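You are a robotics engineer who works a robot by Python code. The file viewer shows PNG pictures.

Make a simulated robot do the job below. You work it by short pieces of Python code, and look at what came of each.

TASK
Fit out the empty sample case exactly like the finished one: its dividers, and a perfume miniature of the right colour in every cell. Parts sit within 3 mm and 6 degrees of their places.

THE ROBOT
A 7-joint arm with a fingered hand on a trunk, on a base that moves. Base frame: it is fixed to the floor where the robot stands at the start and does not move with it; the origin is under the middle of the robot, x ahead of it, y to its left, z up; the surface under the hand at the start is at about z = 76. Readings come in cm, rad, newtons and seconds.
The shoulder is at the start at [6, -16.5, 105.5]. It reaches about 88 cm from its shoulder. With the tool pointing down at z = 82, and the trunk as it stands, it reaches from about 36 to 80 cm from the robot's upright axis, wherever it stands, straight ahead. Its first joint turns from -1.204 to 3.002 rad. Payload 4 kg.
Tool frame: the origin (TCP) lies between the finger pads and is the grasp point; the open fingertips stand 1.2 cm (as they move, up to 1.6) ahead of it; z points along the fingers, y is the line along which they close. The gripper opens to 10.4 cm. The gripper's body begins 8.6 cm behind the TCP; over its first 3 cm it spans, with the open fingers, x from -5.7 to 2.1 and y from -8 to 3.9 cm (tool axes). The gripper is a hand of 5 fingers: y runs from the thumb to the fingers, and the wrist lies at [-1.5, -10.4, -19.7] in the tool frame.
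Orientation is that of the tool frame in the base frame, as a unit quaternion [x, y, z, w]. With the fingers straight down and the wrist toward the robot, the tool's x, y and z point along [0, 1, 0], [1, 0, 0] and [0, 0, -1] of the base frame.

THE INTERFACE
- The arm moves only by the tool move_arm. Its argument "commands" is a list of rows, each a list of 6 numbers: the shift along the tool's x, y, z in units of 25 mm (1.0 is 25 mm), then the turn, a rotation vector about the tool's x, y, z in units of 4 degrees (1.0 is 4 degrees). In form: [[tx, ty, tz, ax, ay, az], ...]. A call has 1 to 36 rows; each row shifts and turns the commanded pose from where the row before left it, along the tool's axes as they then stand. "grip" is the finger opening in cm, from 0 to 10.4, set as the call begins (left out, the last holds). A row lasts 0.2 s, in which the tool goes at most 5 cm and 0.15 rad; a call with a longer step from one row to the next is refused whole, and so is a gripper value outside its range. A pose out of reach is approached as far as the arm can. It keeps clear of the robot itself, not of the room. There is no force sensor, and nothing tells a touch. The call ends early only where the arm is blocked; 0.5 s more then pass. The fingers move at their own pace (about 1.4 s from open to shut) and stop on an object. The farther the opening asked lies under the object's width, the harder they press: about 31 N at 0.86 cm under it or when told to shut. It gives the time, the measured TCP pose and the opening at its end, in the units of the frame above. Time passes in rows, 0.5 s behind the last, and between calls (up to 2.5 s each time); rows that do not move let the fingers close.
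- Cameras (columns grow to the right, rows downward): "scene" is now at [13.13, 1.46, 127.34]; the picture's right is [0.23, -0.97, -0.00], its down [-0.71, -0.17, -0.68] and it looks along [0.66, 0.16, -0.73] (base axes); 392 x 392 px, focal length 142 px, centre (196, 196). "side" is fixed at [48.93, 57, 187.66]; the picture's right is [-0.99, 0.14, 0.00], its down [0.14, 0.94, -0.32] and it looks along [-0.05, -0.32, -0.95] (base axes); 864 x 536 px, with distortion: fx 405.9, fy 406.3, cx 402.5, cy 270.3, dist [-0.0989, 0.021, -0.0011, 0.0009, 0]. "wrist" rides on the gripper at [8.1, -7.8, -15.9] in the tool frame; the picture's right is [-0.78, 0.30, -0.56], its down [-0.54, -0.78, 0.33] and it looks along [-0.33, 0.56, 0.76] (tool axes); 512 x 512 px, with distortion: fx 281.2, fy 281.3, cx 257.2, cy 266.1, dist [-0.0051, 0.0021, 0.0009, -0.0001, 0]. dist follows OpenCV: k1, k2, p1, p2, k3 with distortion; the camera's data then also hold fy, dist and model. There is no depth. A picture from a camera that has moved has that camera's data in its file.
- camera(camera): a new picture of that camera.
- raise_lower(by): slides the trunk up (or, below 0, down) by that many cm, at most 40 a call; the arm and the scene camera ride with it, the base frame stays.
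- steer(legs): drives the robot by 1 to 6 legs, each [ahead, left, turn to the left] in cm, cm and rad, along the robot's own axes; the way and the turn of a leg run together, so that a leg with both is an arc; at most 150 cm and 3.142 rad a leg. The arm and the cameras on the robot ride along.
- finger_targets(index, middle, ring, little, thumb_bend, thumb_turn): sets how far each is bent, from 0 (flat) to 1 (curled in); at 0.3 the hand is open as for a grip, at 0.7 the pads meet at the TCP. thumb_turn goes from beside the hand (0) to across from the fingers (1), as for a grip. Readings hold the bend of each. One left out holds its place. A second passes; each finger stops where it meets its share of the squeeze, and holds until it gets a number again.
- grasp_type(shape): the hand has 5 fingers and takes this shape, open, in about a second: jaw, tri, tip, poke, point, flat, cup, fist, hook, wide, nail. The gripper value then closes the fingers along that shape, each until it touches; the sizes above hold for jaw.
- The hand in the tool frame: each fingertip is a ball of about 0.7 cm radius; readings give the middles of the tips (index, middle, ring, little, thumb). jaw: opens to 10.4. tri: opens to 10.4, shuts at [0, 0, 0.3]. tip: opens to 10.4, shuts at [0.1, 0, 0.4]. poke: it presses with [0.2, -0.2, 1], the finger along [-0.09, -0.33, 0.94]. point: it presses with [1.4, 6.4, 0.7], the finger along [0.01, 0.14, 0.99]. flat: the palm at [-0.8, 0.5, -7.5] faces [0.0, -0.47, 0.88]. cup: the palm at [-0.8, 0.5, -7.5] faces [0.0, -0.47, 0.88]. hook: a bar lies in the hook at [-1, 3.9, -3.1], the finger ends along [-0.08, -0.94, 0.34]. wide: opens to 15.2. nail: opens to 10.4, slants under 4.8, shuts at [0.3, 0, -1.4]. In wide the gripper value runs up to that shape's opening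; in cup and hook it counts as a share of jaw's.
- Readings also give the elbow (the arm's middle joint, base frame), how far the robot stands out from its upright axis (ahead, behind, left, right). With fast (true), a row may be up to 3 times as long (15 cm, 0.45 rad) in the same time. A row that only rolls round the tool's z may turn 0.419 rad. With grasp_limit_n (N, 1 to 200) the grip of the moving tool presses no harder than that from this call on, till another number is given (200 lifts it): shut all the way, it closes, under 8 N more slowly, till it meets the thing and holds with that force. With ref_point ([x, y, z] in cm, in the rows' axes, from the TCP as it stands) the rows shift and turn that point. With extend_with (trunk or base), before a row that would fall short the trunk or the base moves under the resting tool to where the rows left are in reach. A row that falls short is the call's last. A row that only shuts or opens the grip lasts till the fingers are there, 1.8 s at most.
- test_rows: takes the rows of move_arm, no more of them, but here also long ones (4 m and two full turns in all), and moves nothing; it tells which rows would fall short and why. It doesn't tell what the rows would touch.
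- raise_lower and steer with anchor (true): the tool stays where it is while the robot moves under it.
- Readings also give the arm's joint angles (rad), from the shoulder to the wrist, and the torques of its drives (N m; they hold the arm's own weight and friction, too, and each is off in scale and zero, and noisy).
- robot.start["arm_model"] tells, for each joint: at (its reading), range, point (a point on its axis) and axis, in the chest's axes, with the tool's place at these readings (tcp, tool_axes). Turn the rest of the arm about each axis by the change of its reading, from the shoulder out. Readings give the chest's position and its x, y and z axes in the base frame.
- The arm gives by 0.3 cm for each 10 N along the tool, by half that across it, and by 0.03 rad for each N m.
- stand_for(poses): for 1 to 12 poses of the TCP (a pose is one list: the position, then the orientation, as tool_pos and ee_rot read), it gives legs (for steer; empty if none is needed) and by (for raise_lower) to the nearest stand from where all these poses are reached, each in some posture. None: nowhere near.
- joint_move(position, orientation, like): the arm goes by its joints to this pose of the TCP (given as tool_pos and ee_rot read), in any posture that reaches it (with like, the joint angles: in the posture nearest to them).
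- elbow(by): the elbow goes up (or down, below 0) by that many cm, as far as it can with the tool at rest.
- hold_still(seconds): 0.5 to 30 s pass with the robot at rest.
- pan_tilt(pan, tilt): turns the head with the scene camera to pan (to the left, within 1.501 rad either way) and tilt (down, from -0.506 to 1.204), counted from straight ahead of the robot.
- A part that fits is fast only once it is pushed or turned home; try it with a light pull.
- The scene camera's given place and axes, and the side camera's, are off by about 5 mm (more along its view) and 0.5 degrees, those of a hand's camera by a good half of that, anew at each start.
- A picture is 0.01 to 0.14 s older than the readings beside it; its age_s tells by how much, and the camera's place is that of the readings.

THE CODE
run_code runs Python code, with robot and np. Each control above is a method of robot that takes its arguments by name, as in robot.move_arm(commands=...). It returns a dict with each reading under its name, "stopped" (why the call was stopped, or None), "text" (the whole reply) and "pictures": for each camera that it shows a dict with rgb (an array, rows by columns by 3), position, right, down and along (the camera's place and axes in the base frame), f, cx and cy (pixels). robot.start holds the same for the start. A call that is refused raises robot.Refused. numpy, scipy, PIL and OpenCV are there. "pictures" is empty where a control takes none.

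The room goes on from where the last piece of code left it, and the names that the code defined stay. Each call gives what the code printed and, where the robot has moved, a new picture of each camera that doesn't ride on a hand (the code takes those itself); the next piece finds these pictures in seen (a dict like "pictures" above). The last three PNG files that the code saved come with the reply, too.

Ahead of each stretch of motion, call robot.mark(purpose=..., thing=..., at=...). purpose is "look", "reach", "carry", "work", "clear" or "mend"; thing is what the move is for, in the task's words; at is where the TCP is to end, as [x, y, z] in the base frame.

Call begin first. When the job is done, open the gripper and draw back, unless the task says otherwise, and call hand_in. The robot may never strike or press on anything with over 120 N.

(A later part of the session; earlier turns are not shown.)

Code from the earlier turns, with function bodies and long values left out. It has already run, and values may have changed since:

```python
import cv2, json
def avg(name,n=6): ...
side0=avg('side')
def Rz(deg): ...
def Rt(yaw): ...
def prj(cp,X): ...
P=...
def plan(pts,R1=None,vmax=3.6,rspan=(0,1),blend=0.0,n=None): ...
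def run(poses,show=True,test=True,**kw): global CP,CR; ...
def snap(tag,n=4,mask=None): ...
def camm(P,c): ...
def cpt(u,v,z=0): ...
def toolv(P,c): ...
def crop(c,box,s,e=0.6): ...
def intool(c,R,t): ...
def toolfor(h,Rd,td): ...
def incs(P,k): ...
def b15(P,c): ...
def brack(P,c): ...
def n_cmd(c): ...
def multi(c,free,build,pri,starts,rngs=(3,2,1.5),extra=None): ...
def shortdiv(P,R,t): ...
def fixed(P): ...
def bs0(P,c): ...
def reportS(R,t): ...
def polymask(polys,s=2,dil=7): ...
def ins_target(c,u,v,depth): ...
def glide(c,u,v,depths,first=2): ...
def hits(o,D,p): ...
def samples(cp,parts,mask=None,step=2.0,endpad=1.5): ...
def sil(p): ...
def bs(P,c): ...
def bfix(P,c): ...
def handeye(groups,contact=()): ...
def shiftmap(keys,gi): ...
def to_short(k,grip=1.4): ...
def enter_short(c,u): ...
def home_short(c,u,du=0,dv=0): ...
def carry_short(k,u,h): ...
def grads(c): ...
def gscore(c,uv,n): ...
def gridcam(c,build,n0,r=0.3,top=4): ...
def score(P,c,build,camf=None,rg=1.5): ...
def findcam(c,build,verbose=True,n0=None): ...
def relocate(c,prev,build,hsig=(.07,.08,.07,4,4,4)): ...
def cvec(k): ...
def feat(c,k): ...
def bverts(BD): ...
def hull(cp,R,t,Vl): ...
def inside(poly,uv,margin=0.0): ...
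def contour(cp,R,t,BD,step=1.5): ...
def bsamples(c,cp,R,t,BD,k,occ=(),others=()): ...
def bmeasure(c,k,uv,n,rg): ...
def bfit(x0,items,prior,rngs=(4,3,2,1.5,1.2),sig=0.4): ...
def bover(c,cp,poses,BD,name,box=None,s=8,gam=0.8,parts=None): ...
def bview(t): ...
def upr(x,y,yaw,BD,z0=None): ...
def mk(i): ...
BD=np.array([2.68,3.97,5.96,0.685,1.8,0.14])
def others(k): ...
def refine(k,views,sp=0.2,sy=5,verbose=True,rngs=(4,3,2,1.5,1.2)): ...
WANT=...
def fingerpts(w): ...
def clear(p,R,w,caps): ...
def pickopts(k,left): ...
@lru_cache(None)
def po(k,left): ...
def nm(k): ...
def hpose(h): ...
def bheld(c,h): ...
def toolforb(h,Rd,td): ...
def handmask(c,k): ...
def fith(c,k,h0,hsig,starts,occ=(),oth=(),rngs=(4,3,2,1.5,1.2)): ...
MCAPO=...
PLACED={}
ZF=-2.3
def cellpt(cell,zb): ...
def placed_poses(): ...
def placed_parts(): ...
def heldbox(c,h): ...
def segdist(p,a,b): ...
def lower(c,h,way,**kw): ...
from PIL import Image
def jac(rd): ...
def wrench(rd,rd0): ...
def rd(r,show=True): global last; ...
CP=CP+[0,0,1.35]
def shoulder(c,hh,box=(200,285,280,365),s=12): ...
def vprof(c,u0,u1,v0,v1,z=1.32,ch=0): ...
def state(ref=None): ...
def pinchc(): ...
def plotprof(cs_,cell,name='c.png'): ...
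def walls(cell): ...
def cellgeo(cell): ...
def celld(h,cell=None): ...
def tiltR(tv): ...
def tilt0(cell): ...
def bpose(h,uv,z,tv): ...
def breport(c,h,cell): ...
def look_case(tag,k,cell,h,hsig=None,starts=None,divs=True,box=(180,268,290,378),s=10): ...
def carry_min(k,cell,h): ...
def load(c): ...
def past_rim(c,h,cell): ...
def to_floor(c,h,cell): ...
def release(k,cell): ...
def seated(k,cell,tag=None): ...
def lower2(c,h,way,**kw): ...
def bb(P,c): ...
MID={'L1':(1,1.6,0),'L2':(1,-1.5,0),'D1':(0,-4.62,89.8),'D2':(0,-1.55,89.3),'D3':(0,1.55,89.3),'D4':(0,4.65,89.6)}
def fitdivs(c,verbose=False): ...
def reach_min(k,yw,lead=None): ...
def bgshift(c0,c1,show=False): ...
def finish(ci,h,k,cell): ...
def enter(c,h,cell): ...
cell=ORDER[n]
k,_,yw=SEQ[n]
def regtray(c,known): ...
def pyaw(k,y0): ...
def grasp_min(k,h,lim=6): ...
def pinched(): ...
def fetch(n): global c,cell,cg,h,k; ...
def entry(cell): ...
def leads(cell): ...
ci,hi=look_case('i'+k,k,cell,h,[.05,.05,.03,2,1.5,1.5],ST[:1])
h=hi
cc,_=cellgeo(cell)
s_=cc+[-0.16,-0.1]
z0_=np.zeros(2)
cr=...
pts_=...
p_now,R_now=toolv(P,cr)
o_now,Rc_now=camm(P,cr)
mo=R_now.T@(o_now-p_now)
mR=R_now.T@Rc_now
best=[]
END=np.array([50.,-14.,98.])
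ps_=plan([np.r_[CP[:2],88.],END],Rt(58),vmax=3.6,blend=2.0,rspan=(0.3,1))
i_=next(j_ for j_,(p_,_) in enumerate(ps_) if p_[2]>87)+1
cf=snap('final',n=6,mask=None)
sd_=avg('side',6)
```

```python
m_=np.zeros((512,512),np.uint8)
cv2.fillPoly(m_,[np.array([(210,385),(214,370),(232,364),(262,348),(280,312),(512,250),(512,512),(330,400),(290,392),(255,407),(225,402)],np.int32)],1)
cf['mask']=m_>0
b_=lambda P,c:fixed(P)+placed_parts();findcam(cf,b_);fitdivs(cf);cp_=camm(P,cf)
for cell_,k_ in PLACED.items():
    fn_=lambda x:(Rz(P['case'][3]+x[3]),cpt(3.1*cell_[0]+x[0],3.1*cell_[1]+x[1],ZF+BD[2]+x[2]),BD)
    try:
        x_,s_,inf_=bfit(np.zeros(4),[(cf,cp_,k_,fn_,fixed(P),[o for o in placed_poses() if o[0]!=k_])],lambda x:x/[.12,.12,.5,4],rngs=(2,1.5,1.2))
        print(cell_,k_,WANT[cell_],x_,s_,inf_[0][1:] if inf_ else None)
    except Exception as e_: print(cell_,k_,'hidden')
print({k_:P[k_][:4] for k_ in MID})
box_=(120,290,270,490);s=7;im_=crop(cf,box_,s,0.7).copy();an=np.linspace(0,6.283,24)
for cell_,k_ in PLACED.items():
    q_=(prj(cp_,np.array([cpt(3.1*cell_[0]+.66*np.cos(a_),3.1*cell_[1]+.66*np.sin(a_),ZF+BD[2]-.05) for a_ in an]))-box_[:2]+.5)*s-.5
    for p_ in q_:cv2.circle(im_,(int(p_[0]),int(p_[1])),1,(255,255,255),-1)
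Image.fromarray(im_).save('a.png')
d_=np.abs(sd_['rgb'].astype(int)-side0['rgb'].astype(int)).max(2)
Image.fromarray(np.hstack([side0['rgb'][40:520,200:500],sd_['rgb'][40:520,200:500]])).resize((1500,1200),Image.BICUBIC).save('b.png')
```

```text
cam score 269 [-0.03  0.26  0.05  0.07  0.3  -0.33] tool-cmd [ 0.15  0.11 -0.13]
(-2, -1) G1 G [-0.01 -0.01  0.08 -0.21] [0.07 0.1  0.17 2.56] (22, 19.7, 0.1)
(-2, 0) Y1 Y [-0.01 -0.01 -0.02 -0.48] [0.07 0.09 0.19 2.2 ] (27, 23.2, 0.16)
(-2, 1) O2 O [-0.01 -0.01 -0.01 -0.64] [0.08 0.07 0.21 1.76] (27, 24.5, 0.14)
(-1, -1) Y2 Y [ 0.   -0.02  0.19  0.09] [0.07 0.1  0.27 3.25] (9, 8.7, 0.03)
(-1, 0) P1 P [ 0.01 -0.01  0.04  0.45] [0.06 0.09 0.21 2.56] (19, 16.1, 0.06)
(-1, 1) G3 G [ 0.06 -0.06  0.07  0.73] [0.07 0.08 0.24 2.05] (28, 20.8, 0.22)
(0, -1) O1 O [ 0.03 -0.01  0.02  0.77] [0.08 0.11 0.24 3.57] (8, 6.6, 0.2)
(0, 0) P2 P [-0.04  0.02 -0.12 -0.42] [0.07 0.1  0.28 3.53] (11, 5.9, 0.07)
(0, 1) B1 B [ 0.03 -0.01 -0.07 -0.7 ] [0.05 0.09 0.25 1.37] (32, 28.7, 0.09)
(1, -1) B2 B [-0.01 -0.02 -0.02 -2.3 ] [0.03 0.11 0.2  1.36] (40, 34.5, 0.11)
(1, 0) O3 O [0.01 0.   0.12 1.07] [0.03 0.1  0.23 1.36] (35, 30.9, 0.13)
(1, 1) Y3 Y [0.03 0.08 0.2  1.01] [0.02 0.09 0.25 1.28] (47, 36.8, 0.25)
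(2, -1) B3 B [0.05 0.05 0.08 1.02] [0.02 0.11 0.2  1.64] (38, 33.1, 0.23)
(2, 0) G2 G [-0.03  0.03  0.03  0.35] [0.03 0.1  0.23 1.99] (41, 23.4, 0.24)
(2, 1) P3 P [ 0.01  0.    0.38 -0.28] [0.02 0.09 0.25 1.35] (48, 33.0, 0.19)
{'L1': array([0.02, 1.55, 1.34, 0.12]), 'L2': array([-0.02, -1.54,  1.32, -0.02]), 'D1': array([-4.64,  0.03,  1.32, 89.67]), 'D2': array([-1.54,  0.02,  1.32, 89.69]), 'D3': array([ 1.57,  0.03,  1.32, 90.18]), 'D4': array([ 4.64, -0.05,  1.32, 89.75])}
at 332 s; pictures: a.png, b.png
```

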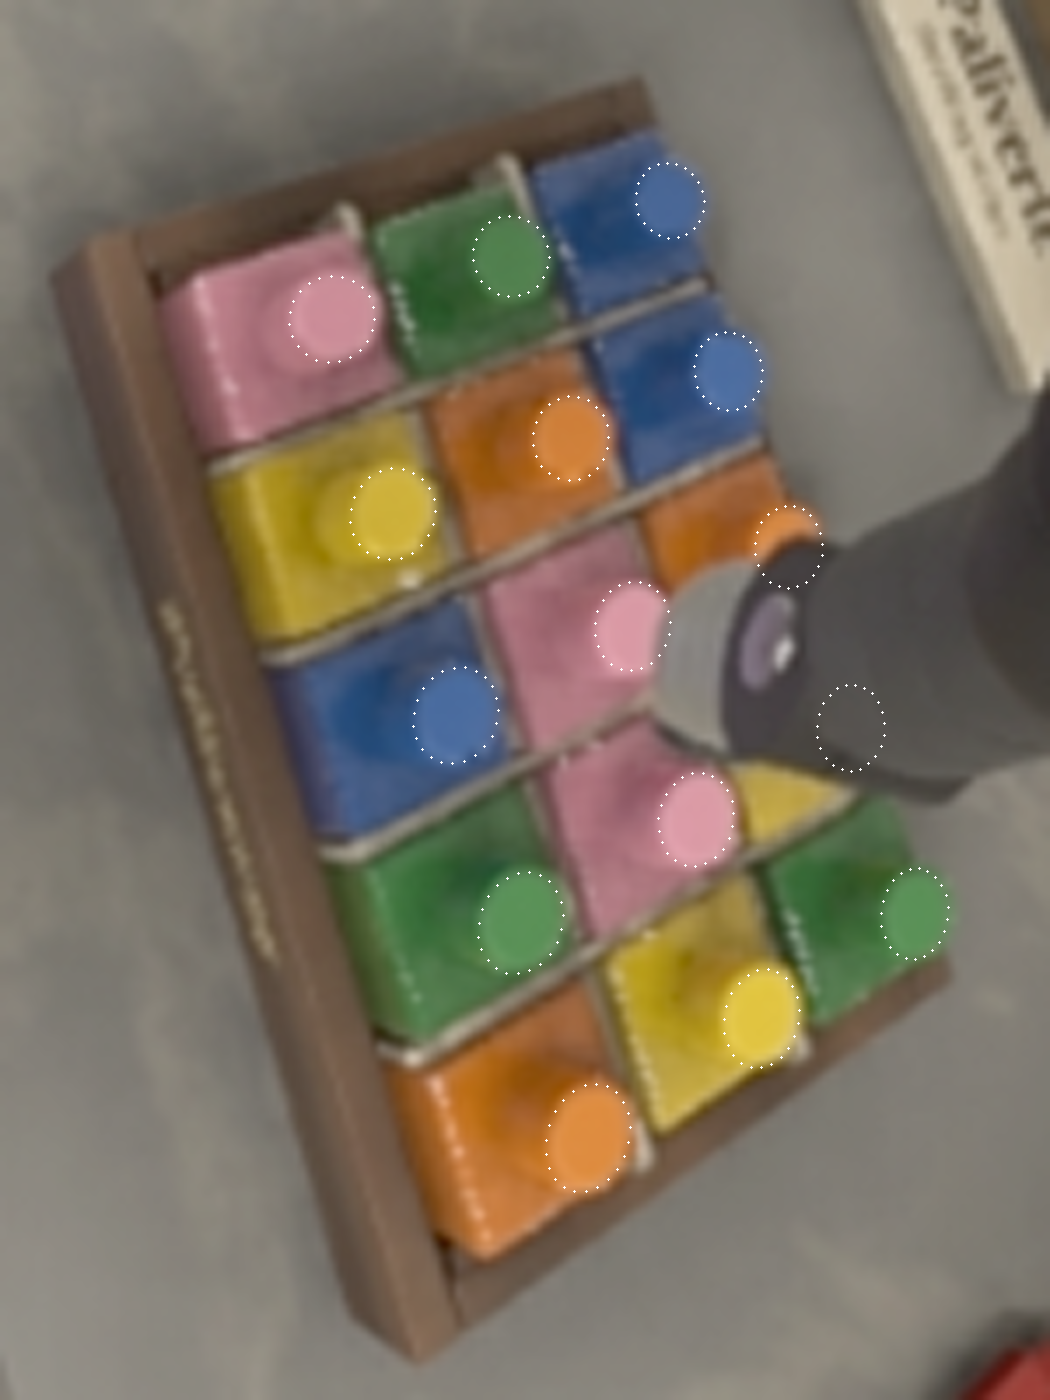

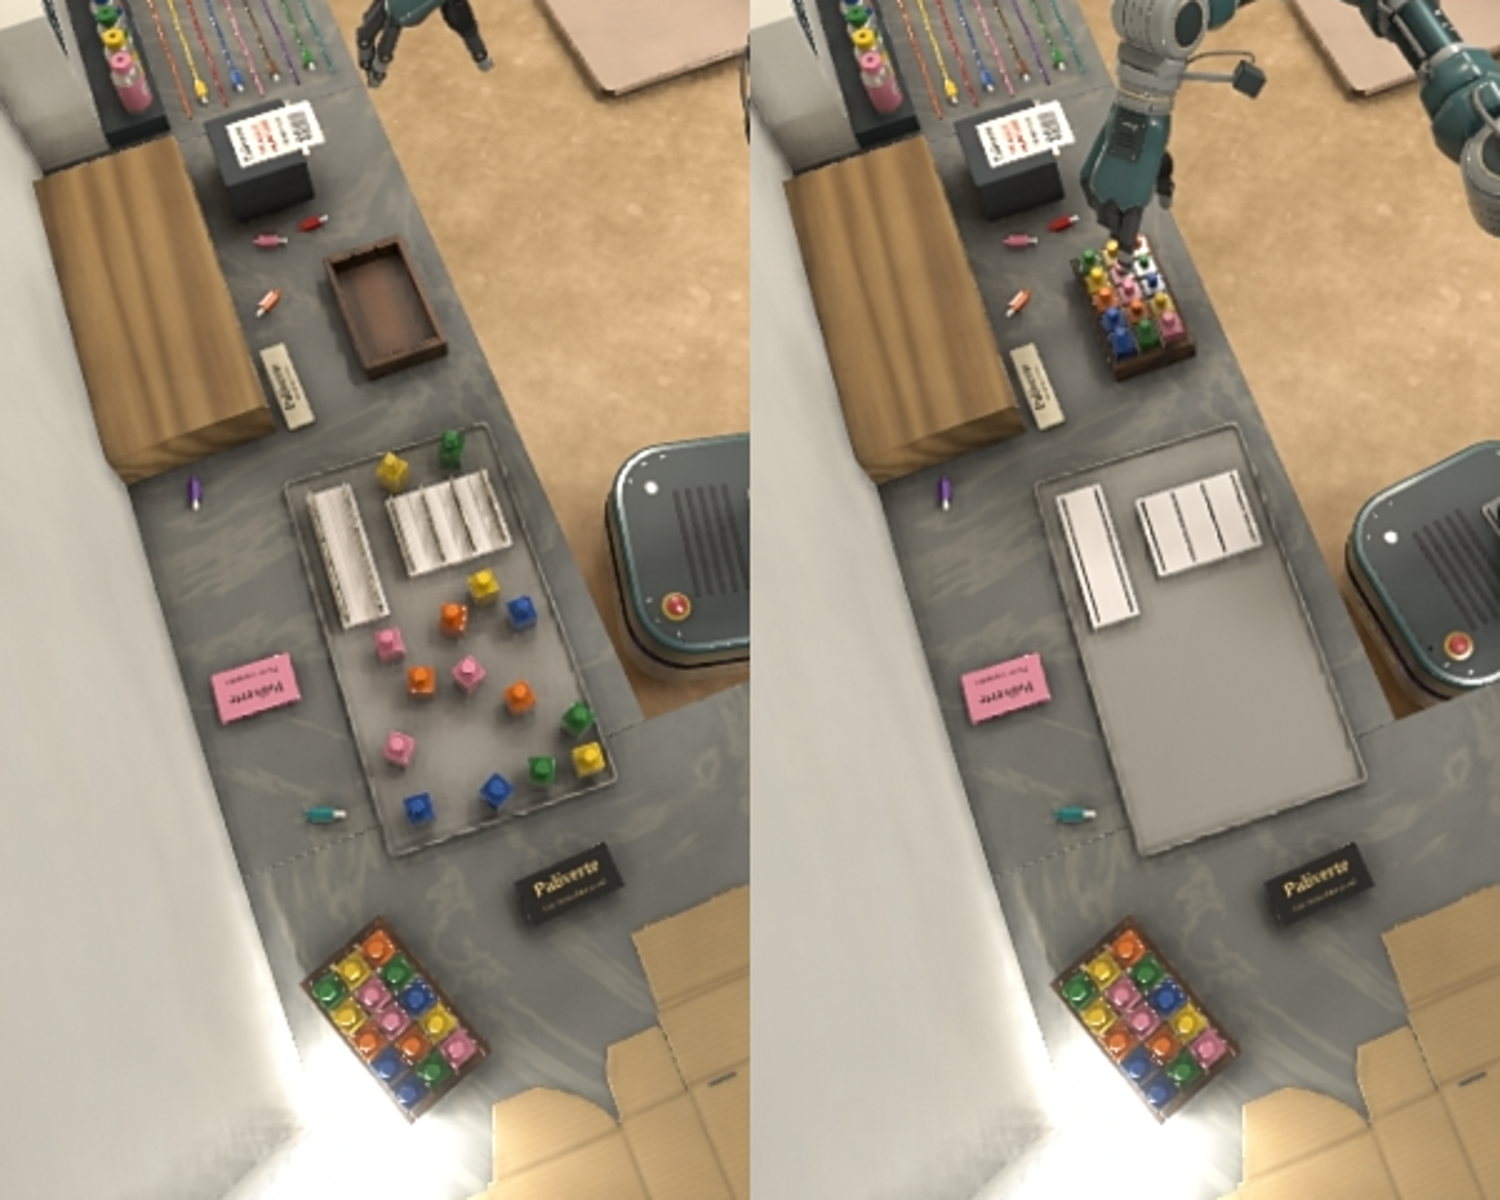

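Request:
hand_in()

```text
Handed in.
```

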